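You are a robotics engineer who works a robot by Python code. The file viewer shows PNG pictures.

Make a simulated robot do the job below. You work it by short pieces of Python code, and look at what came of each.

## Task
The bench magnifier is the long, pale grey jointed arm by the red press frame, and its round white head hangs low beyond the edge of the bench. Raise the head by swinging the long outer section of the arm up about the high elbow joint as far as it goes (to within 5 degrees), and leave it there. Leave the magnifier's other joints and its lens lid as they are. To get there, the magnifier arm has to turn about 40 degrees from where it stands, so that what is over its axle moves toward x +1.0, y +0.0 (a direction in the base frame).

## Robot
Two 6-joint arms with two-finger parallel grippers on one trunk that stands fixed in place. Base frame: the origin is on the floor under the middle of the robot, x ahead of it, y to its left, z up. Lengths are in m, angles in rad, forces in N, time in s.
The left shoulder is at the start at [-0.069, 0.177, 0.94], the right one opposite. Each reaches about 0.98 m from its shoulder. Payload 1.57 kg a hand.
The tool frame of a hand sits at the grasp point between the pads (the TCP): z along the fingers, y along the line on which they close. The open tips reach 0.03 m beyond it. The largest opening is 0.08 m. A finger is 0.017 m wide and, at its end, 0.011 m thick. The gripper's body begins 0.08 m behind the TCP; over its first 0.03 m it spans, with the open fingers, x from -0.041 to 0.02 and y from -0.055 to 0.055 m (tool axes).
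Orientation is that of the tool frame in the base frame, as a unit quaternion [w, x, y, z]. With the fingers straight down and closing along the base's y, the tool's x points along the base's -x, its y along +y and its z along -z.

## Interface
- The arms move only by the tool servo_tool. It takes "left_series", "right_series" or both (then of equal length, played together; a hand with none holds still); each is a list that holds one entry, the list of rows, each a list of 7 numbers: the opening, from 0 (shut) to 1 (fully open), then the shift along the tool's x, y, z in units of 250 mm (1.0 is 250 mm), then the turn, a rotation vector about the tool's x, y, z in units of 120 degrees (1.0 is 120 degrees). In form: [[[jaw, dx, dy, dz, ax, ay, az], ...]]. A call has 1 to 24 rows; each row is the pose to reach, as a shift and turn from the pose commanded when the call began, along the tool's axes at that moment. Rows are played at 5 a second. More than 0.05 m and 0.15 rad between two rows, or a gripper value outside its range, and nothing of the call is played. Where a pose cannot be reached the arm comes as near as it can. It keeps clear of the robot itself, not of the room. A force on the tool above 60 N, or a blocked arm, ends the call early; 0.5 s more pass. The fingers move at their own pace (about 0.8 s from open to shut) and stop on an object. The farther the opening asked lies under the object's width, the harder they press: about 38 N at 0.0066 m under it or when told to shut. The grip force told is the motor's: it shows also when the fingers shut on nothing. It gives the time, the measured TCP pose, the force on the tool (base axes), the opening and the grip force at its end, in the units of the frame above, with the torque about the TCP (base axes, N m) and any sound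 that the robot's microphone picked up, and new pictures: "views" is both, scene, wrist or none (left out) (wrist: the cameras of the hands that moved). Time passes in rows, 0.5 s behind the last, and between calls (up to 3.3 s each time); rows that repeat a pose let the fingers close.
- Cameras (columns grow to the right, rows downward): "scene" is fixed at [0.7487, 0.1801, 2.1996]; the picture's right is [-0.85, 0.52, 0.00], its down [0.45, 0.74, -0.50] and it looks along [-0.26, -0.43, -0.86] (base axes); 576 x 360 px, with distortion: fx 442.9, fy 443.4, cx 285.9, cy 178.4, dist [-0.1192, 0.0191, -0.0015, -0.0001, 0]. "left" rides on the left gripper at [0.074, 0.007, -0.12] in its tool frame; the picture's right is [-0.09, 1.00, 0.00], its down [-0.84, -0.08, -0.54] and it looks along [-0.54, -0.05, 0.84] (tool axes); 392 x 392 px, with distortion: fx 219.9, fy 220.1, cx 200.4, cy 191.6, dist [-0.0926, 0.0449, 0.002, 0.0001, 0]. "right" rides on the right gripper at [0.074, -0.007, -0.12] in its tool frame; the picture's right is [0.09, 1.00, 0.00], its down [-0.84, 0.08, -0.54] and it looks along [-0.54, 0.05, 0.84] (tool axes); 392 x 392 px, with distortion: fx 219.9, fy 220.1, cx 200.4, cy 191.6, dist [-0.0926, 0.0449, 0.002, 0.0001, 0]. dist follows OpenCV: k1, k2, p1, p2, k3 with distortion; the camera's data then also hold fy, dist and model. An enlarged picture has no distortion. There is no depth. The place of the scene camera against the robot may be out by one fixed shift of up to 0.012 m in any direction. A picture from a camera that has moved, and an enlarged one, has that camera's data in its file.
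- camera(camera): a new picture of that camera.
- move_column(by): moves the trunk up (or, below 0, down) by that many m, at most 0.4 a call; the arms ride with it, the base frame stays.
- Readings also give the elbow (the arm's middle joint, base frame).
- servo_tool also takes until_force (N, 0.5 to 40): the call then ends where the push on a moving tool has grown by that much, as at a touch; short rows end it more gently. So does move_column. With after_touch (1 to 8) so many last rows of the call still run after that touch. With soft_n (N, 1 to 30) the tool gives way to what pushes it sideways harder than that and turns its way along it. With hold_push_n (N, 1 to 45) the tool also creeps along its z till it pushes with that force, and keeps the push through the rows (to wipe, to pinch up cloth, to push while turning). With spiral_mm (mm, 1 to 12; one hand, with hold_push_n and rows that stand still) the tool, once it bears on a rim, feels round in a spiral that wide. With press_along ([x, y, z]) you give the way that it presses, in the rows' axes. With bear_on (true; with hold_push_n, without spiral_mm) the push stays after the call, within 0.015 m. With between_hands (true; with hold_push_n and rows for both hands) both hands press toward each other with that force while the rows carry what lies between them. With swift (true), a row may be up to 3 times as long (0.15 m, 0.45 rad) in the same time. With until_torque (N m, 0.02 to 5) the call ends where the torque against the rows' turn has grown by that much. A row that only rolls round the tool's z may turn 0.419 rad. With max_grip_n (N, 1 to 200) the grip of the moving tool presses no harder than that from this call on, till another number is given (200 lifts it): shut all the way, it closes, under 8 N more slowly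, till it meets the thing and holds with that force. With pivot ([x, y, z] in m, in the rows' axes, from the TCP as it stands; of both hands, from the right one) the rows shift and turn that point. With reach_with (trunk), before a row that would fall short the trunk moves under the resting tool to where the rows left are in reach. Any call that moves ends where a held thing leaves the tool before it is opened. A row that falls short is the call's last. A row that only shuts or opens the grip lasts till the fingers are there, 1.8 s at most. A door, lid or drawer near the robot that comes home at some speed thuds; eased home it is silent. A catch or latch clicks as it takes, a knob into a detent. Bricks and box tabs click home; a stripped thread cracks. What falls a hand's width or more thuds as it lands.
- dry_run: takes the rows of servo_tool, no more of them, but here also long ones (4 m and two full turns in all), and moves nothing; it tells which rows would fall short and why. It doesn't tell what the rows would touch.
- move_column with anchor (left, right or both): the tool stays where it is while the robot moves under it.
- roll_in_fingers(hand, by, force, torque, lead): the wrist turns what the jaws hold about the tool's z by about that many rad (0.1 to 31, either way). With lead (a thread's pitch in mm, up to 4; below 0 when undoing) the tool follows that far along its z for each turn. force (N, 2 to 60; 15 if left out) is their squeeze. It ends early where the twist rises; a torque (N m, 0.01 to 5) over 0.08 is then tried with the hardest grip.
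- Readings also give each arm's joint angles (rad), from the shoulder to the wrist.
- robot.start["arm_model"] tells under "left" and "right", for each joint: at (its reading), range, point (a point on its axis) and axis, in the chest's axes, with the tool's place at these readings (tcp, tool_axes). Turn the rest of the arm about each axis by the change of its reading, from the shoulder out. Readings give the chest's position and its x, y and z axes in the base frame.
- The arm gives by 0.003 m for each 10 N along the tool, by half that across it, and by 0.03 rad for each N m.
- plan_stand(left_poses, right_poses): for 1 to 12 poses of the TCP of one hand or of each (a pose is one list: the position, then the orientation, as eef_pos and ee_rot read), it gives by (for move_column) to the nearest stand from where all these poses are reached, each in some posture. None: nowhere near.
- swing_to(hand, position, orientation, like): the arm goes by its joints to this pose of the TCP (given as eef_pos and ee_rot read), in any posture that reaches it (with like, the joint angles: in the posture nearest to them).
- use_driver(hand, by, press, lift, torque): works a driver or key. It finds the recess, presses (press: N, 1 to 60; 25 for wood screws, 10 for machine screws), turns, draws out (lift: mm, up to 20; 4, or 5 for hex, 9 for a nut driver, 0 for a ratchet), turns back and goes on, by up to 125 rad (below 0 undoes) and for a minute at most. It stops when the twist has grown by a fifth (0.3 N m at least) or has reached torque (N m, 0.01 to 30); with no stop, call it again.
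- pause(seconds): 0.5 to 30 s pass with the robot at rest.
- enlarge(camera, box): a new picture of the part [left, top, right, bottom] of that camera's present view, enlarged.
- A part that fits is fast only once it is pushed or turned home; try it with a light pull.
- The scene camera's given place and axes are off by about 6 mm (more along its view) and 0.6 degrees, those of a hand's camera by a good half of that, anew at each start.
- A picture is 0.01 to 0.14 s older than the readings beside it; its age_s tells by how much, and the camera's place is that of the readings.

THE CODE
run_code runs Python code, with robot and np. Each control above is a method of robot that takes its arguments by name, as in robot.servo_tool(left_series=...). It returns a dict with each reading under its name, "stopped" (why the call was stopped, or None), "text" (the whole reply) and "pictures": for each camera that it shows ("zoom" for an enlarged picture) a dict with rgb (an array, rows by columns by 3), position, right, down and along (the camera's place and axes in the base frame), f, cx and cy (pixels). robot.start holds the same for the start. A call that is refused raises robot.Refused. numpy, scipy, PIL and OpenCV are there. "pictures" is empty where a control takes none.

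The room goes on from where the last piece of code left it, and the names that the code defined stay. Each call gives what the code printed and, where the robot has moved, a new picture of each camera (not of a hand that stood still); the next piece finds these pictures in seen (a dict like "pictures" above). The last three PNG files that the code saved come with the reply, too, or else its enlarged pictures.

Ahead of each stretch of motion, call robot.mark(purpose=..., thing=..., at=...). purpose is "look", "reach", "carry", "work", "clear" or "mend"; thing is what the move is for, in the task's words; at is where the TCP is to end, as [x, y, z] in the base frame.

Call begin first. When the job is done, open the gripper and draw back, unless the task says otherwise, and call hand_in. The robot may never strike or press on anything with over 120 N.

Request:
begin()

```text
The code runs in /workdir/runs/start0.
time_s: 0.0
left_eef_pos: [0.4828, 0.1758, 1.181]
left_ee_rot: [-0.001, 0.0, 1.0, 0.0]
left_contact_force: [-1.5, -0.8, -0.5]
left_moment: [-0.01, 0.03, -0.02]
left_width: 0.0801
left_grip_force: 0.1
left_joint angles: [0.0, 0.56, 0.0, 0.611, 0.0, 1.396, 0.0]
left_elbow: [0.1616, 0.1745, 1.1945]
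right_eef_pos: [0.3801, -0.1775, 1.181]
right_ee_rot: [0.0, 0.0, 1.0, 0.0]
right_contact_force: [1.0, 0.2, 0.2]
right_moment: [-0.04, 0.0, 0.03]
right_width: 0.0799
right_grip_force: 0.0
right_joint angles: [0.0, 0.021, 0.0, 0.935, 0.0, 1.396, 0.0]
right_elbow: [-0.0019, -0.1775, 1.2773]
trunk travel left (down, up): [-0.224, 0.103]
chest position: [-0.0978, 0.0003, 0.9449]
chest axes: [[0.985, 0.0, -0.1726], [0.0, 1.0, 0.0], [0.1726, 0.0, 0.985]]
at 0 s; pictures: scene, right, left
```

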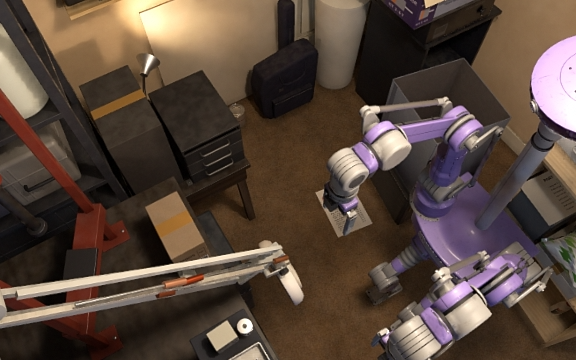

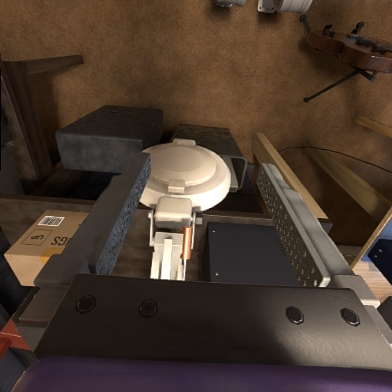

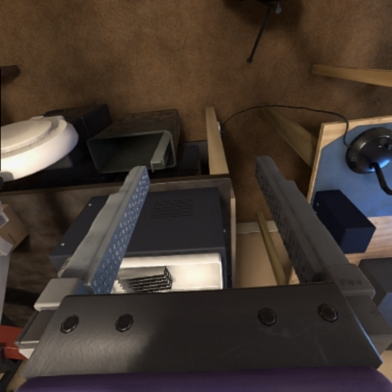

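```python
import cv2
from PIL import Image
S=robot.start
print(S.keys())
for k,v in S['pictures'].items():
    print(k,{a:(b if a!='rgb' else b.shape) for a,b in v.items()})
print(S['arm_model'])
def save(p,name,s=2):
    im=Image.fromarray(p['rgb']); im=im.resize((im.width*s,im.height*s),Image.LANCZOS); im.save(name)
z=robot.enlarge(camera='scene',box=[0,160,320,360]); zs=z['pictures']['zoom']
print({a:(b if a!='rgb' else b.shape) for a,b in zs.items()})
save(zs,'a.png',2)
z=robot.enlarge(camera='right',box=[100,120,280,300]); zr=z['pictures']['zoom']; save(zr,'b.png',2)
save(S['pictures']['scene'],'c.png',2)
```

```text
dict_keys(['stopped', 'text', 'time_s', 'left_eef_pos', 'left_ee_rot', 'left_contact_force', 'left_moment', 'left_width', 'left_grip_force', 'left_joint angles', 'left_elbow', 'right_eef_pos', 'right_ee_rot', 'right_contact_force', 'right_moment', 'right_width', 'right_grip_force', 'right_joint angles', 'right_elbow', 'trunk travel left (down, up)', 'chest position', 'chest axes', 'pictures', 'arm_model'])
scene {'position': array([0.7487, 0.1801, 2.1996]), 'right': array([-0.8523,  0.523 ,  0.    ]), 'down': array([ 0.4522,  0.7369, -0.5024]), 'along': array([-0.2628, -0.4282, -0.8646]), 'f': 442.9, 'cx': 285.9, 'cy': 178.4, 'fy': 443.4, 'dist': array([-1.192e-01,  1.910e-02, -1.500e-03, -1.000e-04,  0.000e+00]), 'model': 'radial', 'age_s': 0.044, 'rgb': (360, 576, 3)}
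right {'position': array([ 0.3059, -0.1852,  1.3023]), 'right': array([-0.0921,  0.9958,  0.0014]), 'down': array([0.8365, 0.0766, 0.5425]), 'along': array([ 0.5401,  0.0511, -0.8401]), 'f': 219.9, 'cx': 200.4, 'cy': 191.6, 'fy': 220.1, 'dist': array([-0.0926,  0.0449,  0.002 ,  0.0001,  0.    ]), 'model': 'radial', 'age_s': 0.034, 'rgb': (392, 392, 3)}
left {'position': array([0.4104, 0.184 , 1.3014]), 'right': array([9.120e-02, 9.958e-01, 2.000e-04]), 'down': array([ 0.8363, -0.0767,  0.5429]), 'along': array([ 0.5406, -0.0494, -0.8399]), 'f': 219.9, 'cx': 200.4, 'cy': 191.6, 'fy': 220.1, 'dist': array([-0.0926,  0.0449,  0.002 ,  0.0001,  0.    ]), 'model': 'radial', 'age_s': 0.04, 'rgb': (392, 392, 3)}
{'left': {'at': [0.00035, 0.56043, 0.0, 0.61034, 0.0, 1.39714, -0.00052], 'range': [[-2.25147, 2.25147], [-0.90757, 1.46608], [0.0, 0.0], [0.48869, 2.9147], [-2.86234, 2.86234], [-2.00713, 2.00713], [-3.00197, 3.00197]], 'point': [[0.03, 0.1766, -0.1619], [0.03, 0.1766, 0.0], [0.0847, 0.1766, 0.0872], [0.2124, 0.1766, 0.2907], [0.394, 0.1767, 0.5503], [0.494, 0.1767, 0.5503], [0.5053, 0.1767, 0.4863]], 'axis': [[0.0, 0.0, 1.0], [0.0, 0.0, 0.0], [0.0, 0.0, 0.0], [0.0, 0.0, 0.0], [-1.0, -0.0004, 0.0], [-0.0004, 1.0, -0.0001], [-0.1729, 0.0, 0.985]], 'slides': [False, False, False, False, False, False, False], 'tcp': [0.5321, 0.1767, 0.3336], 'tool_axes': [[-0.985, 0.0001, -0.1729], [0.0001, 1.0, 0.0], [0.1729, 0.0, -0.985]]}, 'right': {'at': [0.0, 0.02094, 0.0, 0.9348, -0.00017, 1.39696, 0.00017], 'range': [[-2.25147, 2.25147], [-0.90757, 1.46608], [0.0, 0.0], [0.48869, 2.9147], [-2.86234, 2.86234], [-2.00713, 2.00713], [-3.00197, 3.00197]], 'point': [[0.03, -0.1766, -0.1619], [0.03, -0.1766, 0.0], [0.0322, -0.1766, 0.1029], [0.0372, -0.1766, 0.3431], [0.292, -0.1766, 0.5313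], [0.392, -0.1766, 0.5313], [0.4033, -0.1766, 0.4673]], 'axis': [[0.0, 0.0, -1.0], [0.0, 0.0, 0.0], [0.0, 0.0, 0.0], [0.0, 0.0, 0.0], [1.0, 0.0, 0.0], [0.0, 1.0, -0.0001], [0.1729, -0.0001, -0.9849]], 'slides': [False, False, False, False, False, False, False], 'tcp': [0.4301, -0.1766, 0.3146], 'tool_axes': [[-0.9849, 0.0001, -0.1729], [0.0001, 1.0, -0.0001], [0.1729, -0.0001, -0.9849]]}}
{'position': array([0.7487, 0.1801, 2.1996]), 'right': array([-0.8523,  0.523 ,  0.    ]), 'down': array([ 0.4522,  0.7369, -0.5024]), 'along': array([-0.2628, -0.4282, -0.8646]), 'f': 737.0, 'cx': 515.7, 'cy': 31.6, 'age_s': 0.044, 'rgb': (358, 576, 3)}
at 0 s; pictures: a.png, b.png, c.png
```

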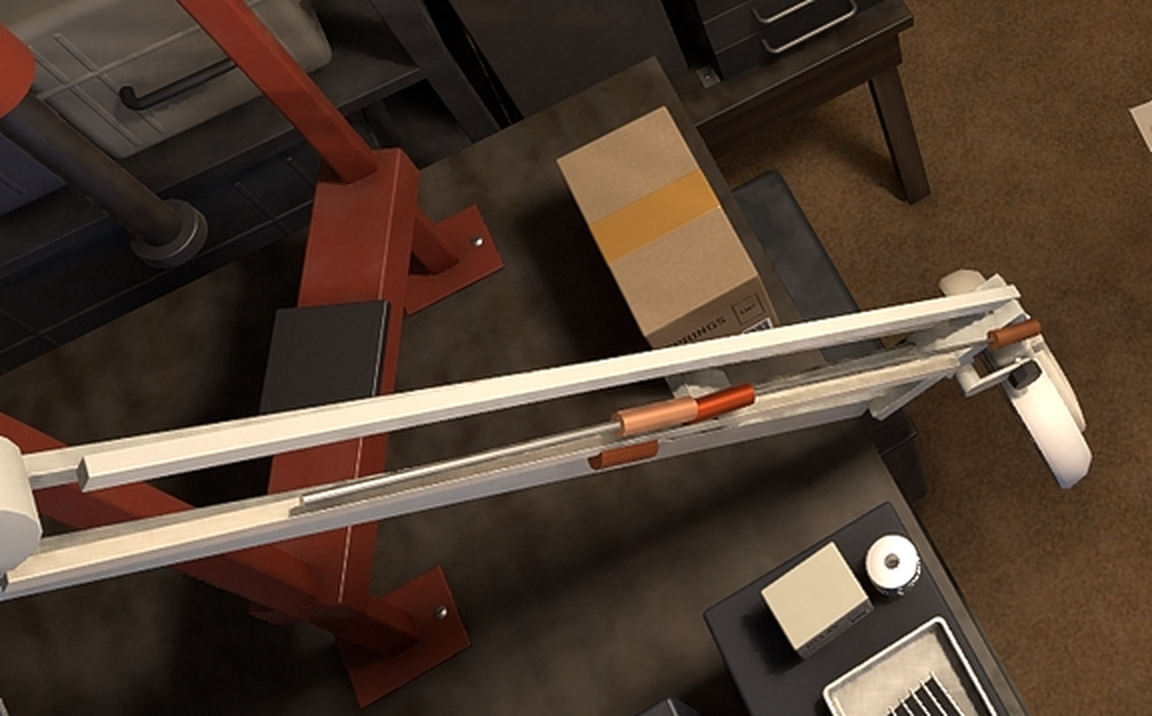

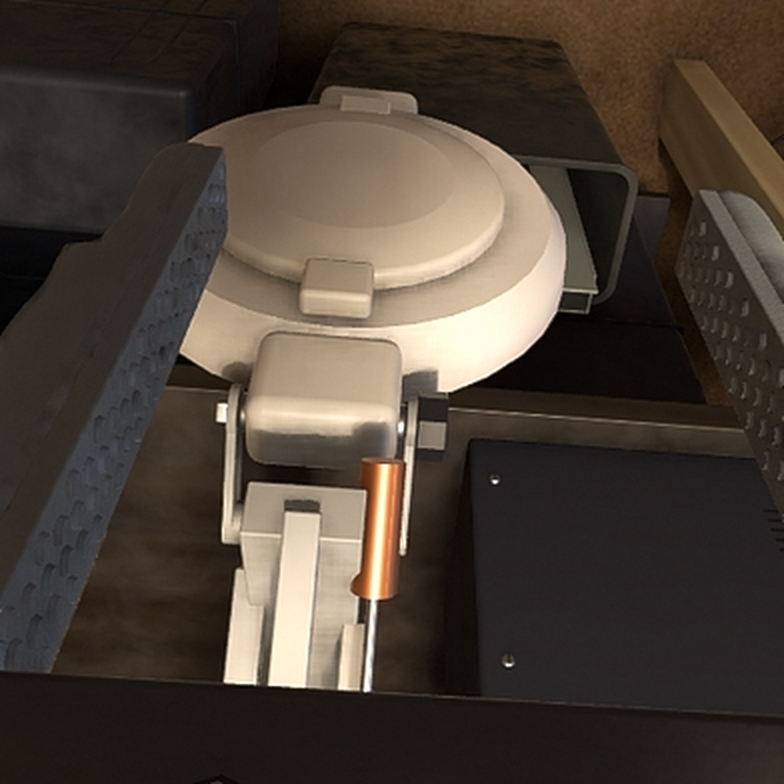

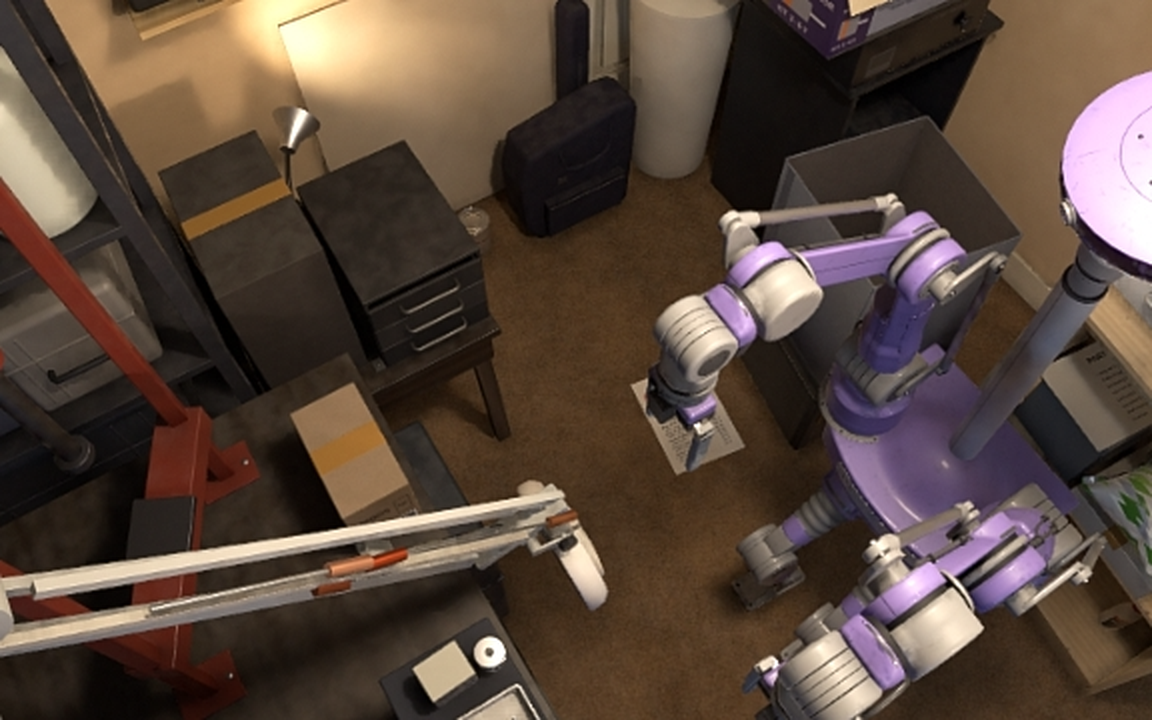

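```python
z1=robot.enlarge(camera='scene',box=[230,225,326,315])['pictures']['zoom']; save(z1,'a.png',2)
z2=robot.enlarge(camera='scene',box=[0,250,128,350])['pictures']['zoom']; save(z2,'b.png',2)
z3=robot.enlarge(camera='scene',box=[130,240,260,320])['pictures']['zoom']; save(z3,'c.png',2)
for z in (z1,z2,z3): print(z['rgb'].shape,z['f'],z['cx'],z['cy'])
```

```text
(358, 576, 3) 1727.6 319.3 -182.1
(358, 576, 3) 1417.6 1019.8 -233.9
(358, 576, 3) 1889.6 685.7 -263.7
at 0 s; pictures: a.png, b.png, c.png
```

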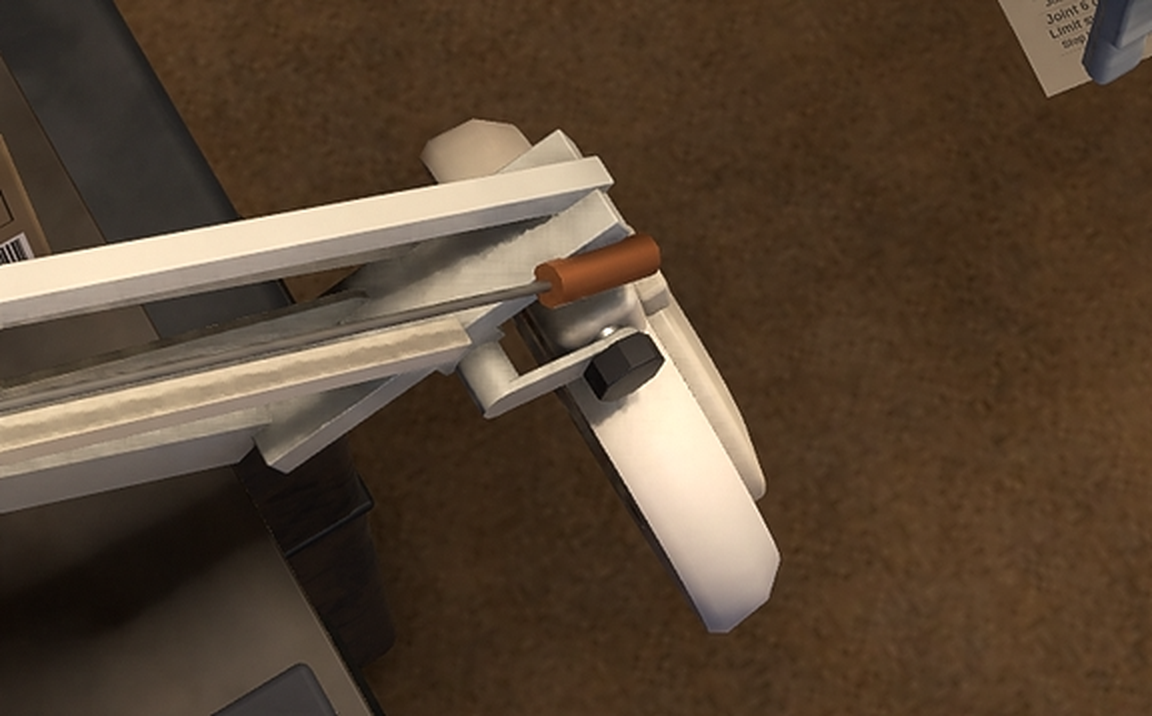

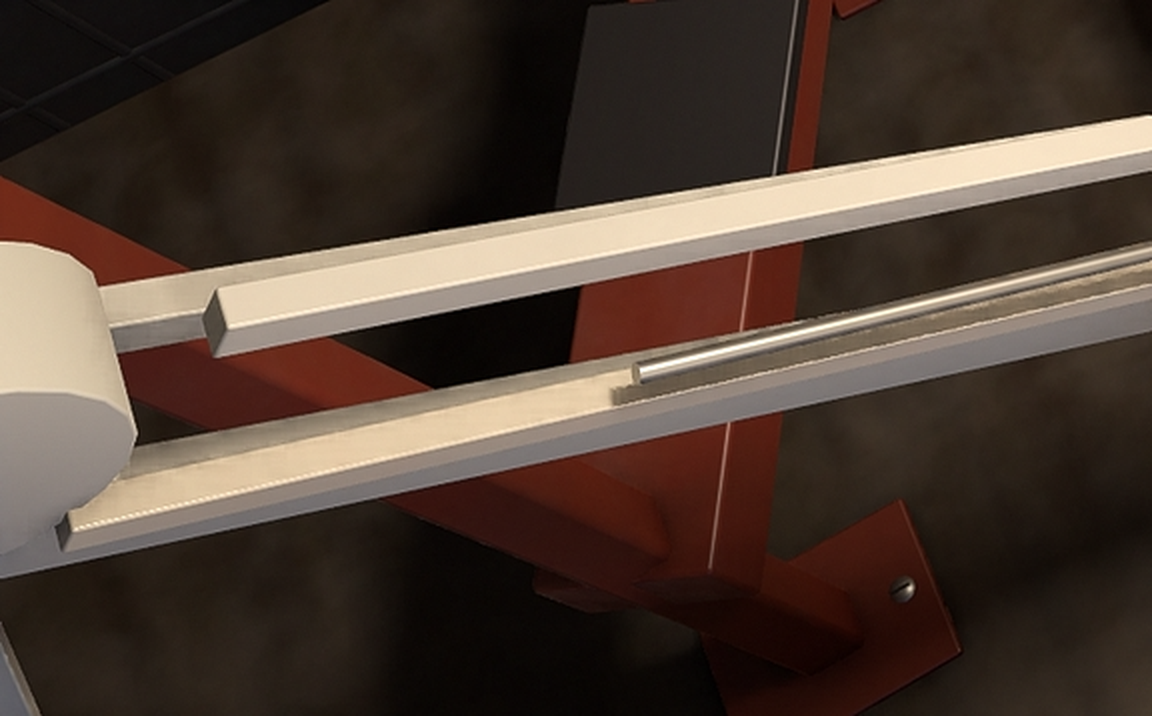

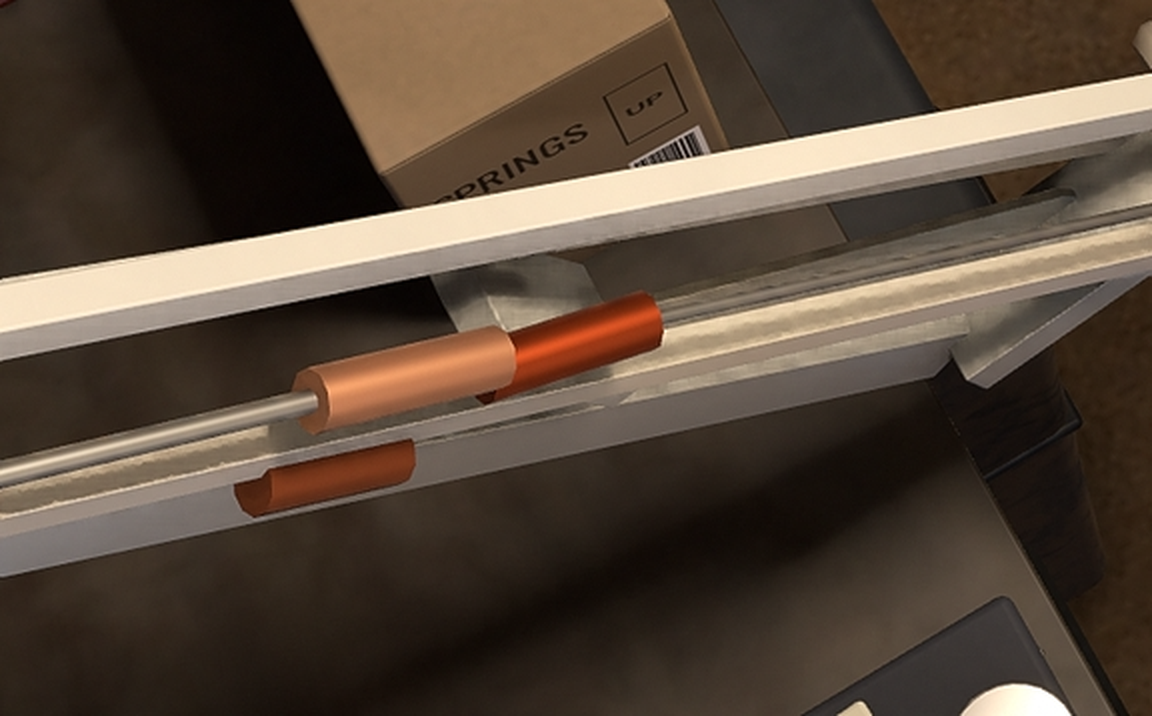

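```python
z4=robot.enlarge(camera='left',box=[0,90,130,220])['pictures']['zoom']; save(z4,'a.png',2)
z5=robot.enlarge(camera='left',box=[0,180,200,380])['pictures']['zoom']; save(z5,'b.png',2)
z6=robot.enlarge(camera='right',box=[125,185,225,285])['pictures']['zoom']; save(z6,'c.png',2)
for z in (z4,z5,z6): print(z['rgb'].shape,z['f'],z['cx'],z['cy'])
```

```text
(392, 392, 3) 618.4 591.8 305.5
(392, 392, 3) 410.6 392.7 24.3
(392, 392, 3) 844.8 296.2 25.8
at 0 s; pictures: a.png, b.png, c.png
```

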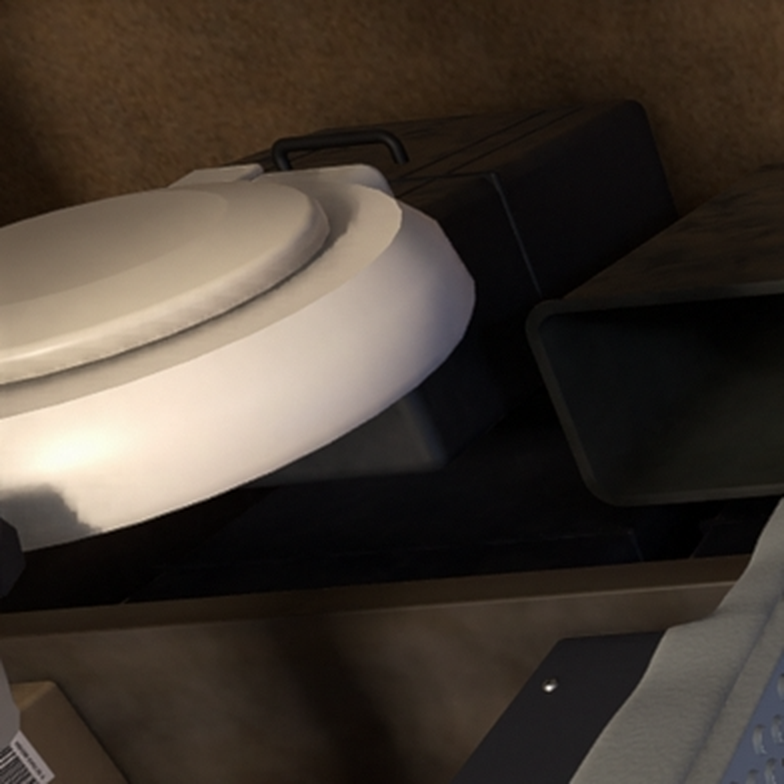

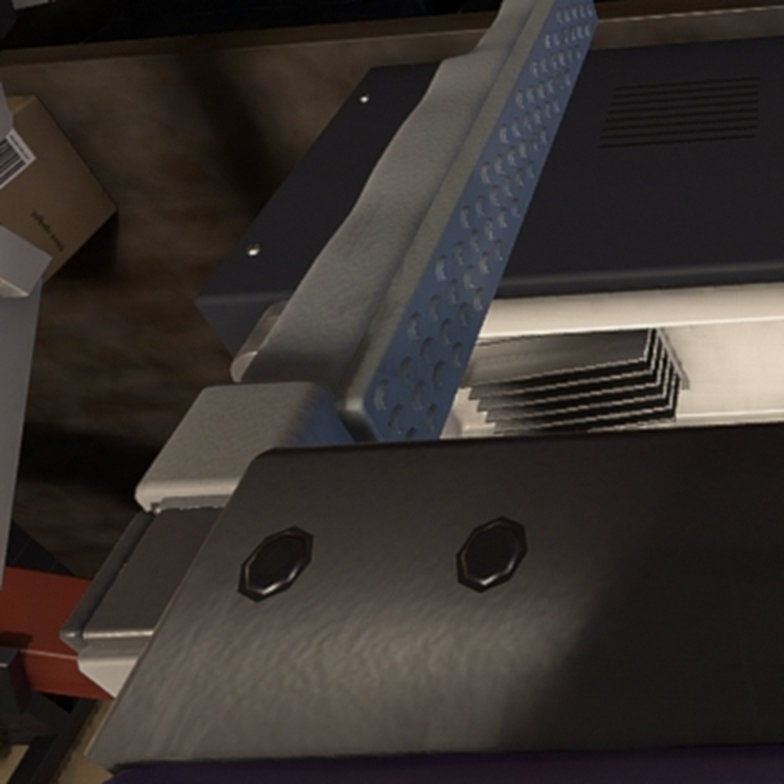

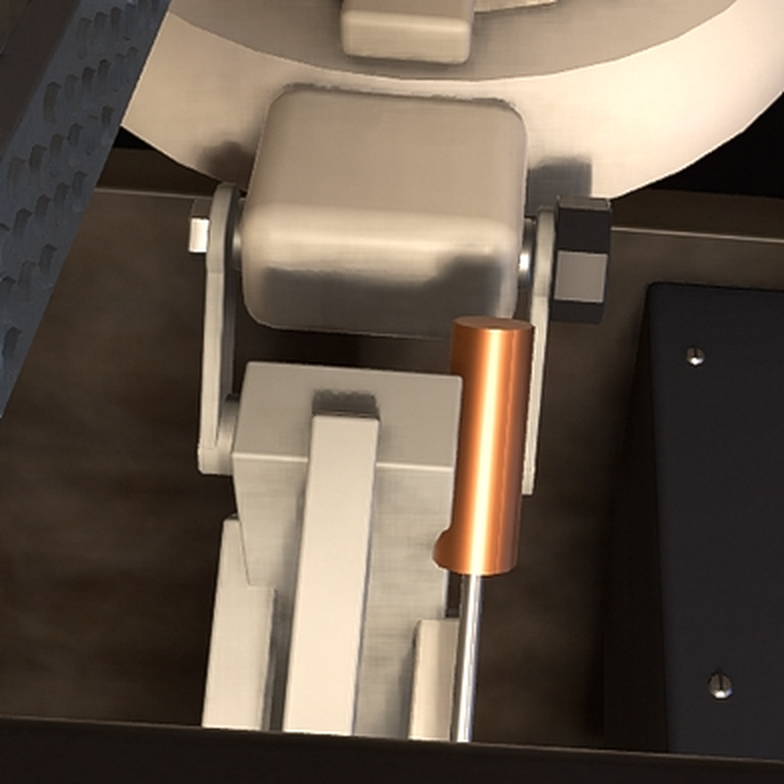

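```python
def ray(p,u,v,s=1):
    u=(u+0.5)/s-0.5; v=(v+0.5)/s-0.5
    fy=p.get('fy',p['f'])
    if 'dist' in p:
        K=np.array([[p['f'],0,p['cx']],[0,fy,p['cy']],[0,0,1]])
        x,y=cv2.undistortPoints(np.array([[[u,v]]],float),K,np.array(p['dist']))[0,0]
    else: x=(u-p['cx'])/p['f']; y=(v-p['cy'])/fy
    d=x*np.array(p['right'])+y*np.array(p['down'])+np.array(p['along'])
    return np.array(p['position']),d/np.linalg.norm(d)
def tri(*rs):
    A=np.zeros((3,3));b=np.zeros(3)
    for o,d in rs:
        M=np.eye(3)-np.outer(d,d);A+=M;b+=M@o
    X=np.linalg.solve(A,b)
    return X,[float(np.linalg.norm(np.cross(X-o,d))) for o,d in rs]
def proj(p,X,s=1):
    d=np.array(X)-p['position']; x=d@p['right']/(d@p['along']); y=d@p['down']/(d@p['along'])
    if 'dist' in p:
        k1,k2,p1,p2,k3=p['dist']; r2=x*x+y*y; f=1+k1*r2+k2*r2*r2
        x,y=x*f+2*p1*x*y+p2*(r2+2*x*x),y*f+p1*(r2+2*y*y)+2*p2*x*y
    return np.array([(p['f']*x+p['cx']+.5)*s-.5,(p.get('fy',p['f'])*y+p['cy']+.5)*s-.5])
np.set_printoptions(precision=4,suppress=True)
for n,a,b in [('bar-',(597,156),(313,416)),('bar+',(613,181),(378,418)),('blk-',(560,129),(234,455)),('blk+',(603,190),(457,467)),('cu0',(650,253),(493,323)),('cu1',(547,286),(474,568)),('knob',(632,378),(607,260)),('blk+low',(628,226),(462,376))]:
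    print(n,*tri(ray(z1,*a,2),ray(z6,*b,2)))
print('screw1',*tri(ray(z5,364,99,2),ray(z6,695,356,2)))
print('screw2',*tri(ray(z5,253,250,2),ray(z6,720,686,2)))
```

```text
bar- [ 0.5296 -0.2104  1.0801] [0.004795693218683835, 0.004795693218683828]
bar+ [ 0.5297 -0.1993  1.0796] [0.0042582150402698405, 0.004258215040269866]
blk- [ 0.5361 -0.2239  1.0847] [0.00474430056849155, 0.004744300568491486]
blk+ [ 0.535  -0.1896  1.0879] [0.0014394327661189415, 0.0014394327661189437]
cu0 [ 0.5279 -0.1791  1.0537] [0.004914010549702485, 0.004914010549702465]
cu1 [ 0.5685 -0.1793  1.0793] [0.004719708520125368, 0.0047197085201253226]
knob [ 0.5488 -0.1557  1.0076] [0.0036136390716493224, 0.003613639071649132]
blk+low [ 0.5312 -0.1858  1.0662] [0.0032015274484729615, 0.0032015274484728257]
screw1 [ 0.6972 -0.1136  0.8774] [0.0005657376014244028, 0.0005657376014243487]
screw2 [ 0.6966 -0.1136  1.0077] [0.0008932763178705738, 0.0008932763178705499]
at 0 s; pictures: none, as the robot has not moved
```

```python
def ony(r,y):
    o,d=r; return o+d*(y-o[1])/d[1]
for n,p,uv,y in [('topbar end +',z1,(613,181),-0.199),('topbar end -',z1,(597,156),-0.210),
 ('topbar elbow end +',z2,(226,327),-0.199),('topbar elbow end -',z2,(217,288),-0.210),('topbar elbow end + low',z2,(215,357),-0.199),
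 ('drum edge top',z2,(30,391),-0.17),('drum edge',z2,(135,432),-0.17),('drum edge',z2,(120,480),-0.17),('drum edge',z2,(60,525),-0.17),('drum edge',z2,(0,555),-0.17),
 ('drum far edge',z2,(10,241),-0.24),('drum far edge',z2,(95,275),-0.24),
 ('sidebar elbow end',z2,(72,530),-0.183),('sidebar end',z1,(468,335),-0.183),
 ('plate low',z1,(272,466),-0.186),('plate low2',z1,(287,472),-0.186),('plate top',z1,(603,190),-0.186),
 ('lowbar end bottom',z1,(243,462),-0.19),('lowbar end top',z1,(255,430),-0.19),('lowbar elbow bottom',z2,(0,577),-0.19),
 ('yoke root',z1,(490,410),-0.172),('knob',z1,(632,378),-0.156),
 ('mid',z3,(490,295),-0.19),('cuA',z3,(310,400),-0.179),('cuB',z3,(655,315),-0.179),('cuC',z3,(250,495),-0.179),('rod end',z2,(637,373),-0.179),
 ]:
    print(n,ony(ray(p,*uv,2),y))
z7=robot.enlarge(camera='scene',box=[0,270,64,345])['pictures']['zoom']; save(z7,'a.png',2)
z8=robot.enlarge(camera='left',box=[0,160,90,392])['pictures']['zoom']; save(z8,'b.png',2)
save(S['pictures']['right'],'c.png',2)
```

```text
topbar end + [ 0.5267 -0.199   1.0673]
topbar end - [ 0.5265 -0.21    1.0667]
topbar elbow end + [ 1.0275 -0.199   1.5146]
topbar elbow end - [ 1.0273 -0.21    1.5141]
topbar elbow end + low [ 1.036  -0.199   1.5038]
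drum edge top [ 1.0395 -0.17    1.5816]
drum edge [ 1.0394 -0.17    1.5429]
drum edge [ 1.0526 -0.17    1.5255]
drum edge [ 1.0695 -0.17    1.5194]
drum edge [ 1.0824 -0.17    1.5201]
drum far edge [ 1.0614 -0.24    1.5272]
drum far edge [ 1.0601 -0.24    1.4952]
sidebar elbow end [ 1.0817 -0.183   1.4889]
sidebar end [ 0.595  -0.183   1.0497]
plate low [ 0.6727 -0.186   1.024 ]
plate low2 [ 0.6683 -0.186   1.0092]
plate top [ 0.5382 -0.186   1.1032]
lowbar end bottom [ 0.6811 -0.19    1.0318]
lowbar end top [ 0.6738 -0.19    1.0557]
lowbar elbow bottom [ 1.1076 -0.19    1.4709]
yoke root [ 0.595  -0.172   0.9957]
knob [ 0.5454 -0.156   0.994 ]
mid [ 0.7814 -0.19    1.2754]
cuA [ 0.8284 -0.179   1.3002]
cuB [ 0.7483 -0.179   1.2342]
cuC [ 0.8538 -0.179   1.2645]
rod end [ 0.9732 -0.179   1.423 ]
at 0 s; pictures: a.png, b.png, c.png
```

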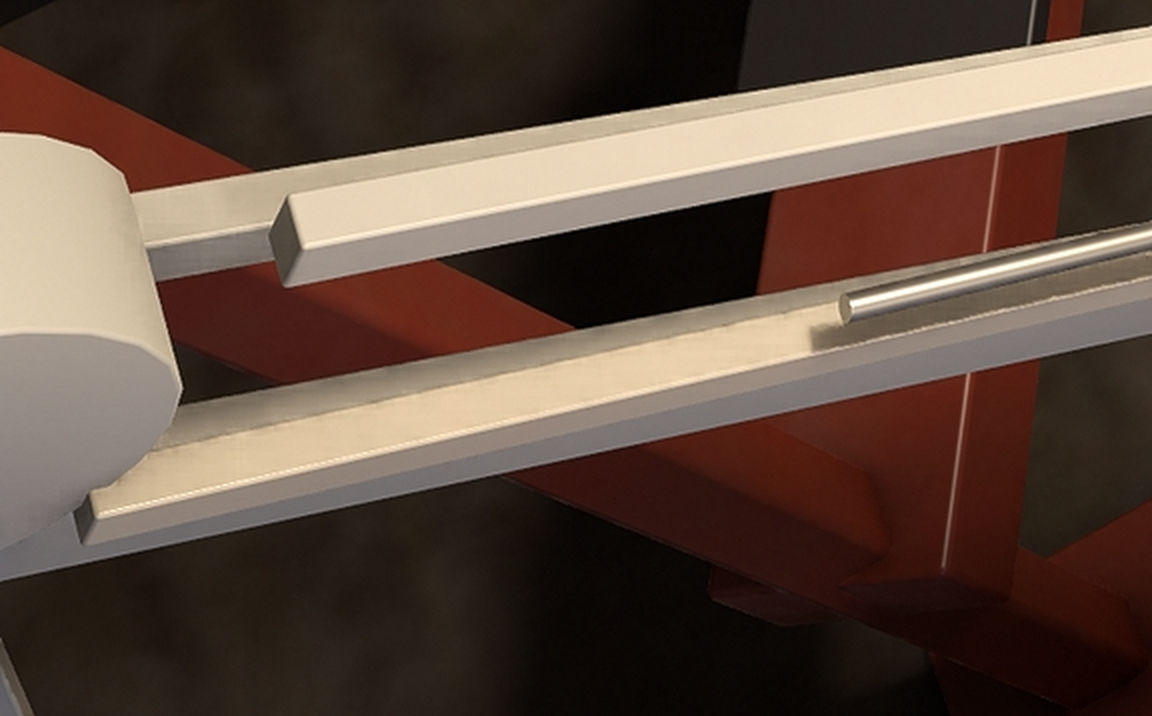

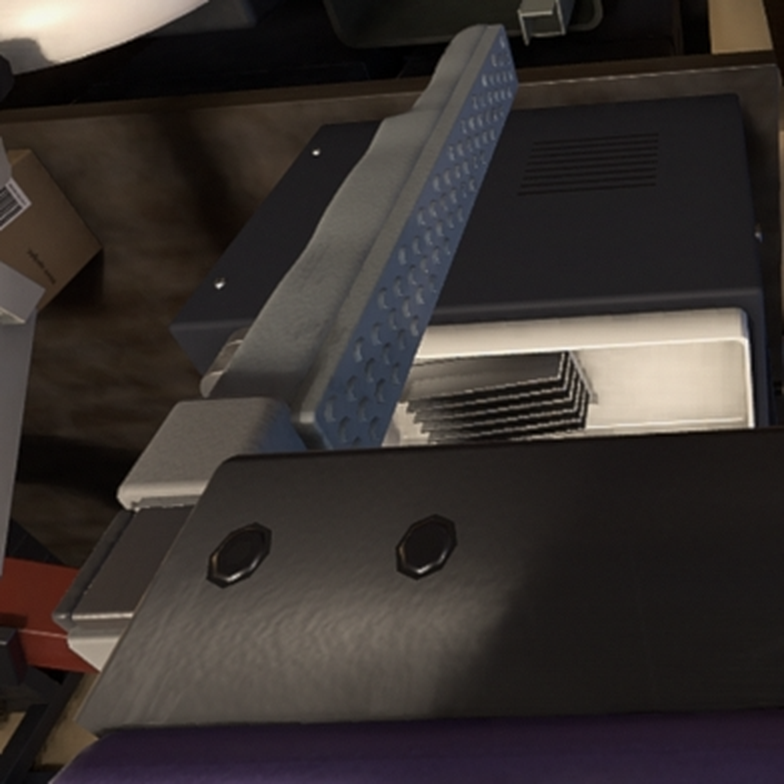

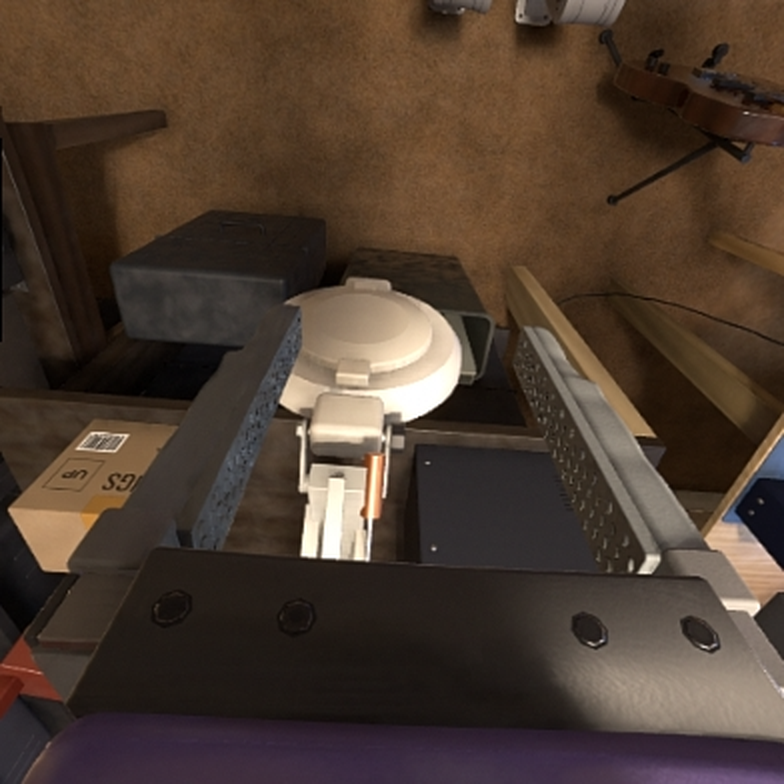

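```python
z9=robot.enlarge(camera='left',box=[0,165,66,275])['pictures']['zoom']; save(z9,'a.png',2)
z10=robot.enlarge(camera='left',box=[0,280,66,392])['pictures']['zoom']; save(z10,'b.png',2)
L=S['pictures']['left']
im=Image.fromarray(L['rgb'][100:392,0:100]).resize((400,292*4),Image.LANCZOS); im.save('c.png')
print('tab',*tri(ray(zr,392,100,2),ray(z4,262,166,2)))
print('tab2',*tri(ray(zr,340,96,2),ray(z4,197,170,2)))
print('grip',*tri(ray(zr,414,94,2),ray(z4,372,166,2)))
print('plate low',*tri(ray(z1,287,472,2),ray(z5,52,258,2)))
print('plate low',*tri(ray(z1,272,466,2),ray(z5,30,294,2)))
```

```text
tab [ 0.4948 -0.194   0.7889] [0.0004209730986600331, 0.0004209730986601577]
tab2 [ 0.4954 -0.2237  0.7857] [0.0005365844736865765, 0.0005365844736866985]
grip [ 0.5071 -0.1813  0.7412] [0.0003719640010795811, 0.0003719640010796274]
plate low [ 0.6683 -0.1804  1.033 ] [0.0022532813137951723, 0.0022532813137951875]
plate low [ 0.6728 -0.1796  1.0504] [0.0023681313495044387, 0.0023681313495044825]
at 0 s; pictures: a.png, b.png, c.png
```

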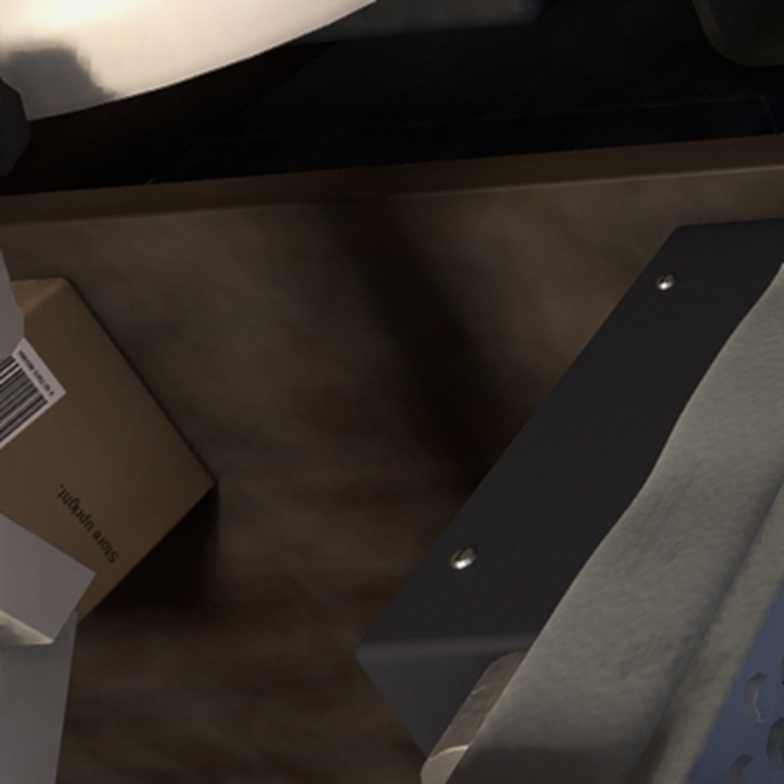

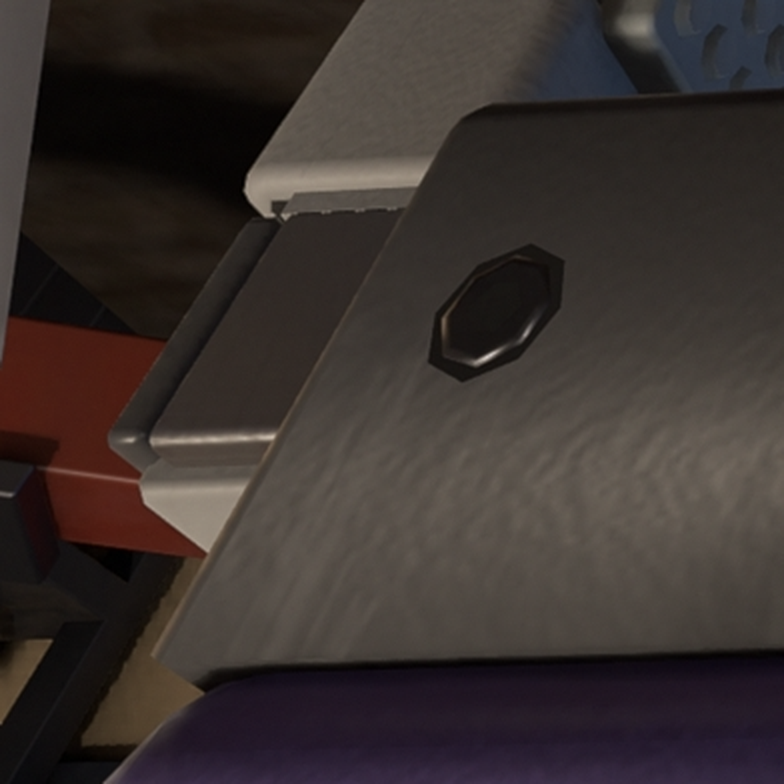

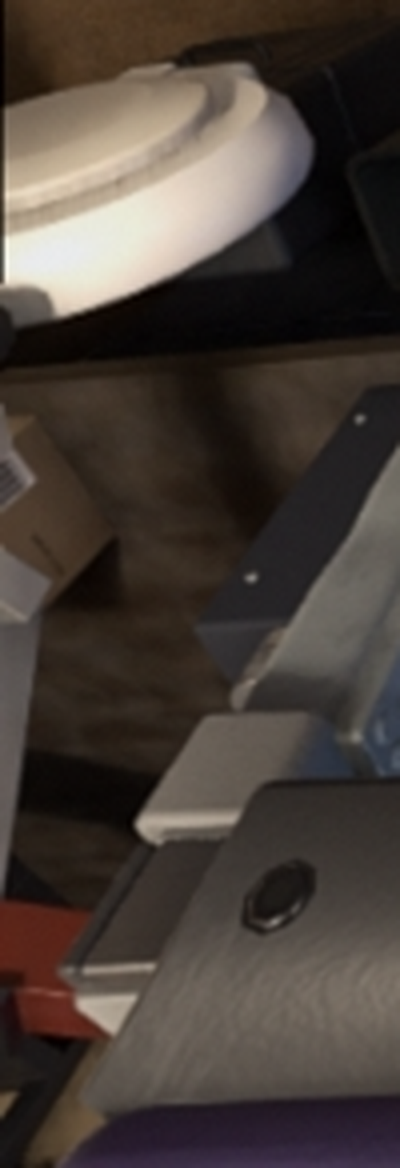

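```python
from scipy.spatial.transform import Rotation as Rot, Slerp
def q2R(q): return Rot.from_quat([q[1],q[2],q[3],q[0]]).as_matrix()
def R2q(R):
    q=Rot.from_matrix(R).as_quat(); return [q[3],q[0],q[1],q[2]]
def Ry(a): return Rot.from_rotvec([0,a,0]).as_matrix()
E=np.array([1.08,-0.205,1.56]); a0=np.radians(41.8)
u=np.array([-np.cos(a0),0,-np.sin(a0)]); n=np.array([-np.sin(a0),0,np.cos(a0)]); Y=np.array([0,1.,0])
def graspR(phi):
    phi=np.radians(phi); z=-Y*np.cos(phi)-u*np.sin(phi); x=-u*np.cos(phi)+Y*np.sin(phi)
    return np.column_stack([x,np.cross(z,x),z])
def arc(P,R,deg,E=E):
    Q=Ry(np.radians(deg)); return E+Q@(P-E),Q@R
for P in [(0.62,-0.2,1.15),(0.68,-0.2,1.205),(0.66,-0.2,1.11),(0.72,-0.2,1.165),(0.70,-0.2,1.08)]:
    P=np.array(P)
    for phi in (20,35,45):
        out=[]
        for top in (40,45):
            poses=[list(map(float,list(p)+R2q(R))) for p,R in [arc(P,graspR(phi),d) for d in (0,15,30,top)]]
            r=robot.plan_stand(left_poses=poses); out.append(r.get('by'))
        print(P,phi,arc(P,graspR(phi),40)[0],out)
print(r['text'])
def onz(r,z):
    o,d=r; return o+d*(z-o[2])/d[2]
SC=S['pictures']['scene']
print('bin foot',onz(ray(SC,796,446,2),0),[onz(ray(SC,790,158,2),h) for h in (0.5,0.7,0.9)])
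print('table leg',onz(ray(SC,503,438,2),0),'cab',onz(ray(SC,712,180,2),0))
```

```text
[ 0.62 -0.2   1.15] 20 [ 0.4641 -0.2     1.5416] [0.1, 0.1]
[ 0.62 -0.2   1.15] 35 [ 0.4641 -0.2     1.5416] [None, None]
[ 0.62 -0.2   1.15] 45 [ 0.4641 -0.2     1.5416] [None, None]
[ 0.68  -0.2    1.205] 20 [ 0.5454 -0.2     1.5452] [0.1, None]
[ 0.68  -0.2    1.205] 35 [ 0.5454 -0.2     1.5452] [0.1, None]
[ 0.68  -0.2    1.205] 45 [ 0.5454 -0.2     1.5452] [0.1, None]
[ 0.66 -0.2   1.11] 20 [ 0.469  -0.2     1.4853] [0.1, 0.1]
[ 0.66 -0.2   1.11] 35 [ 0.469  -0.2     1.4853] [None, None]
[ 0.66 -0.2   1.11] 45 [ 0.469  -0.2     1.4853] [None, None]
[ 0.72  -0.2    1.165] 20 [ 0.5503 -0.2     1.4888] [0.1, 0.1]
[ 0.72  -0.2    1.165] 35 [ 0.5503 -0.2     1.4888] [0.1, 0.1]
[ 0.72  -0.2    1.165] 45 [ 0.5503 -0.2     1.4888] [0.1, 0.1]
[ 0.7  -0.2   1.08] 20 [ 0.4804 -0.2     1.4366] [0.1, 0.1]
[ 0.7  -0.2   1.08] 35 [ 0.4804 -0.2     1.4366] [0.1, None]
[ 0.7  -0.2   1.08] 45 [ 0.4804 -0.2     1.4366] [0.1, None]
by: None
bin foot [-0.295  -0.3495  0.    ] [array([-0.5601, -0.8746,  0.5   ]), array([-0.4061, -0.7505,  0.7   ]), array([-0.2521, -0.6264,  0.9   ])]
table leg [ 0.3748 -0.7911  0.    ] cab [-0.6607 -1.2415  0.    ]
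at 0 s; pictures: scene
```

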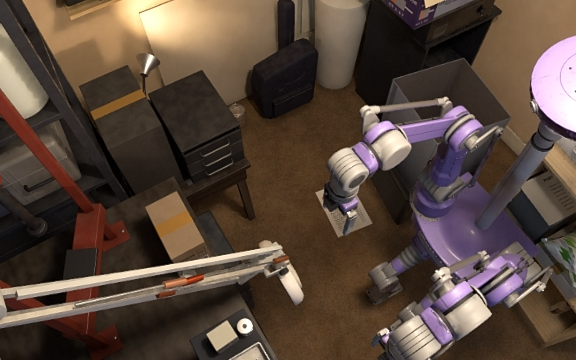

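```python
def Rz(a): return Rot.from_rotvec([0,0,a]).as_matrix()
def Rx(a): return Rot.from_rotvec([a,0,0]).as_matrix()
L1,L2=0.3432,0.3168
T0=np.column_stack([[0,0,-1],[0,1,0],[1,0,0]])
def fk(side,q,cp,cA):
    s=1 if side=='left' else -1
    C=np.array(cA).T; sh=np.array([0.03,0.1766*s,0]); A=Rz(s*q[0])
    el=sh+A@np.array([L1*np.sin(q[1]),0,L1*np.cos(q[1])]); w0=el+A@np.array([L2*np.sin(q[3]),0,L2*np.cos(q[3])]); w=w0+A@[0.1,0,0]
    R=A@Rx(-s*q[4])@Ry(q[5])@Rx(-s*q[6])@T0
    t=w+0.22*R[:,2]
    return [np.array(cp)+C@p for p in (sh,el,w0,w,t)],C@R
def ik(side,P,R,cp,cA):
    s=1 if side=='left' else -1
    C=np.array(cA).T; w=C.T@(np.array(P)-0.22*R[:,2]-cp)-[0.03,0.1766*s,0]
    a=np.arctan2(w[1],w[0]); rho=np.hypot(w[0],w[1])-0.1; D=np.hypot(rho,w[2]); th=np.arctan2(rho,w[2])
    Dc=min(D,L1+L2-1e-6)
    q2=th-np.arccos((L1**2+Dc**2-L2**2)/(2*L1*Dc)); q4=th+np.arccos((L2**2+Dc**2-L1**2)/(2*L2*Dc))
    e=Rot.from_matrix(Rz(a).T@C.T@R@T0.T).as_euler('XYX')
    return np.array([s*a,q2,0,q4,-s*e[0],e[1],-s*e[2]]),round(D,3)
cp=np.array(S['chest position']);cA=S['chest axes']
print(fk('left',S['left_joint angles'],cp,cA)); print(ik('right',S['right_eef_pos'],q2R(S['right_ee_rot']),cp,cA))
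for P in [(0.62,-0.2,1.15),(0.66,-0.2,1.11)]:
  for phi in (20,35):
    for d in (0,15,30,40,45):
        p,R=arc(np.array(P),graspR(phi),d)
        print(P,phi,d,ik('left',p,R,cp+[0,0,.1],cA),robot.plan_stand(left_poses=[list(map(float,list(p)+R2q(R)))]).get('by'))
```

```text
([array([-0.0683,  0.1769,  0.9397]), array([0.1615, 0.1769, 1.1947]), array([0.3853, 0.1769, 1.4189]), array([0.4838, 0.1769, 1.4016]), array([0.4841, 0.1769, 1.1816])], array([[-1.    ,  0.    ,  0.0013],
       [ 0.    ,  1.    ,  0.    ],
       [-0.0013,  0.    , -1.    ]]))
(array([ 0.0033,  0.0218,  0.    ,  0.933 ,  0.0006,  1.3973, -0.0034]), np.float64(0.593))
(0.62, -0.2, 1.15) 20 0 (array([-0.2711,  0.7367,  0.    ,  1.8453,  1.8773,  1.0977,  2.1258]), np.float64(0.561)) 0.1
(0.62, -0.2, 1.15) 20 15 (array([-0.3364,  0.296 ,  0.    ,  1.667 ,  1.8222,  0.9656,  2.3848]), np.float64(0.511)) 0.1
(0.62, -0.2, 1.15) 20 30 (array([-0.4035,  0.1108,  0.    ,  1.2015,  1.7405,  0.8485,  2.6703]), np.float64(0.564)) 0.1
(0.62, -0.2, 1.15) 20 40 (array([-0.4373,  0.2869,  0.    ,  0.7027,  1.6686,  0.7936,  2.8801]), np.float64(0.646)) 0.1
(0.62, -0.2, 1.15) 20 45 (array([-0.4476,  0.4336,  0.    ,  0.4371,  1.6281,  0.7772,  2.9902]), np.float64(0.695)) 0.1
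(0.62, -0.2, 1.15) 35 0 (array([-0.3266,  0.7139,  0.    ,  1.9973,  2.1682,  0.9283,  1.9501]), np.float64(0.529)) 0.1
(0.62, -0.2, 1.15) 35 15 (array([-0.4156,  0.2279,  0.    ,  1.7838,  2.1174,  0.7209,  2.1641]), np.float64(0.471)) 0.0
(0.62, -0.2, 1.15) 35 30 (array([-0.5104, -0.0004,  0.    ,  1.2716,  2.0081,  0.5255,  2.4416]), np.float64(0.531)) 0.1
(0.62, -0.2, 1.15) 35 40 (array([-0.5594,  0.1248,  0.    ,  0.803 ,  1.8572,  0.4259,  2.711 ]), np.float64(0.622)) None
(0.62, -0.2, 1.15) 35 45 (array([-0.5745,  0.3955,  0.    ,  0.399 ,  1.747 ,  0.3942,  2.8822]), np.float64(0.677)) None
(0.66, -0.2, 1.11) 20 0 (array([-0.2528,  0.9152,  0.    ,  1.8046,  1.8745,  1.115 ,  2.1319]), np.float64(0.596)) 0.1
(0.66, -0.2, 1.11) 20 15 (array([-0.3146,  0.416 ,  0.    ,  1.7596,  1.8186,  0.9867,  2.3913]), np.float64(0.517)) 0.1
(0.66, -0.2, 1.11) 20 30 (array([-0.3829,  0.132 ,  0.    ,  1.3676,  1.7375,  0.8687,  2.6749]), np.float64(0.538)) 0.1
(0.66, -0.2, 1.11) 20 40 (array([-0.4224,  0.1534,  0.    ,  0.9776,  1.6672,  0.8084,  2.8821]), np.float64(0.605)) 0.1
(0.66, -0.2, 1.11) 20 45 (array([-0.4371,  0.3104,  0.    ,  0.6718,  1.6275,  0.7877,  2.991 ]), np.float64(0.649)) 0.1
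(0.66, -0.2, 1.11) 35 0 (array([-0.3039,  0.882 ,  0.    ,  1.9672,  2.159 ,  0.9471,  1.9658]), np.float64(0.565)) 0.1
(0.66, -0.2, 1.11) 35 15 (array([-0.3874,  0.355 ,  0.    ,  1.8847,  2.1014,  0.7451,  2.1856]), np.float64(0.477)) 0.0
(0.66, -0.2, 1.11) 35 30 (array([-0.4829,  0.028 ,  0.    ,  1.4371,  1.989 ,  0.5505,  2.4639]), np.float64(0.503)) 0.1
(0.66, -0.2, 1.11) 35 40 (array([-0.5392,  0.0332,  0.    ,  1.0307,  1.8451,  0.4453,  2.7242]), np.float64(0.58)) None
(0.66, -0.2, 1.11) 35 45 (array([-0.5601,  0.1516,  0.    ,  0.7605,  1.7411,  0.4083,  2.8885]), np.float64(0.63)) None
at 0 s; pictures: scene
```

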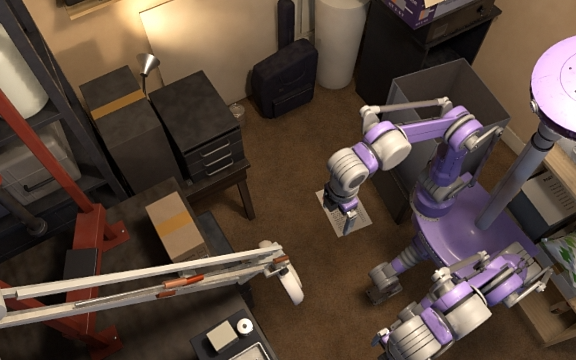

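```python
robot.mark(purpose='reach',thing='outer section of the magnifier arm',at=[0.483,0.176,1.281])
st=robot.move_column(by=0.1); print(st['text'])
cp=np.array(st['chest position']);cA=st['chest axes']
cmd={s:(np.array(st[s+'_eef_pos']),q2R(st[s+'_ee_rot'])) for s in ('left','right')}
def rows(side,poses,jaw,base=None):
    p0,R0=base or cmd[side]; out=[]
    for i,(p,R) in enumerate(poses):
        j=jaw[i] if hasattr(jaw,'__len__') else jaw
        out.append([float(j)]+list(map(float,R0.T@(p-p0)/0.25))+list(map(float,Rot.from_matrix(R0.T@R).as_rotvec()/np.radians(120))))
    return [out]
def ease(N):
    v=np.minimum(1,np.minimum(np.arange(1,N+1),np.arange(N,0,-1))/3); return np.cumsum(v)/v.sum()
def jpath(side,P,R,N):
    p0,R0=cmd[side]; qa=ik(side,p0,R0,cp,cA)[0]; qb=ik(side,P,R,cp,cA)[0]
    out=[]
    for t in ease(N):
        pts,Rr=fk(side,qa+(qb-qa)*t,cp,cA); out.append((pts[-1],Rot.from_matrix(Rr).as_matrix()))
    out[-1]=(np.array(P),R); return out
def steps(side,poses):
    a=[cmd[side]]+poses
    return max(np.linalg.norm(a[i+1][0]-a[i][0]) for i in range(len(poses))),max(Rot.from_matrix(a[i][1].T@a[i+1][1]).magnitude() for i in range(len(poses)))
RR=Rz(np.radians(38))@Ry(np.radians(17))@T0; PR=np.array([0.42,-0.55,1.33])
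print(ik('right',PR,RR,cp,cA))
pr=jpath('right',PR,RR,16); print(steps('right',pr)); print(np.array([p for p,R in pr]))
print(robot.dry_run(right_series=rows('right',pr,1))['text'])
```

```text
time_s: 1.8
left_eef_pos: [0.4818, 0.1765, 1.2806]
left_ee_rot: [-0.001, 0.0, 1.0, 0.0]
left_contact_force: [-0.7, 0.7, 0.3]
left_moment: [0.02, -0.02, 0.01]
left_width: 0.0801
left_grip_force: 0.1
left_joint angles: [0.0, 0.284, 0.0, 1.037, 0.0, 1.497, 0.0]
left_elbow: [0.0983, 0.1777, 1.3699]
right_eef_pos: [0.3781, -0.1767, 1.2784]
right_ee_rot: [0.002, 0.001, 1.0, 0.0]
right_contact_force: [-0.6, 0.4, 0.5]
right_moment: [0.01, -0.02, -0.02]
right_width: 0.0799
right_grip_force: 0.1
right_joint angles: [0.0, -0.058, 0.0, 1.115, 0.0, 1.494, 0.0]
right_elbow: [-0.0147, -0.1771, 1.3876]
trunk travel left (down, up): [-0.324, 0.003]
chest position: [-0.0519, 0.0013, 1.047]
chest axes: [[0.9973, 0.0, -0.0732], [0.0, 1.0, 0.0], [0.0732, 0.0, 0.9973]]
(array([ 1.1107,  0.4584,  0.    ,  1.377 ,  1.3279,  1.7562, -1.6628]), np.float64(0.592))
(np.float64(0.04222757958791966), 0.1531639402800958)
[[ 0.3817 -0.1799  1.2766]
 [ 0.3892 -0.1871  1.2735]
 [ 0.401  -0.1995  1.27  ]
 [ 0.4131 -0.2143  1.2681]
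 [ 0.4251 -0.2318  1.2676]
 [ 0.4365 -0.2522  1.2686]
 [ 0.4468 -0.2756  1.2709]
 [ 0.4554 -0.302   1.2747]
 [ 0.4617 -0.3313  1.2797]
 [ 0.4651 -0.3633  1.2858]
 [ 0.465  -0.3977  1.2931]
 [ 0.4609 -0.4342  1.3012]
 [ 0.4522 -0.4721  1.3102]
 [ 0.4387 -0.511   1.3199]
 [ 0.4268 -0.537   1.3266]
 [ 0.42   -0.55    1.33  ]]
every row is in reach
at 2 s; pictures: scene, right, left
```

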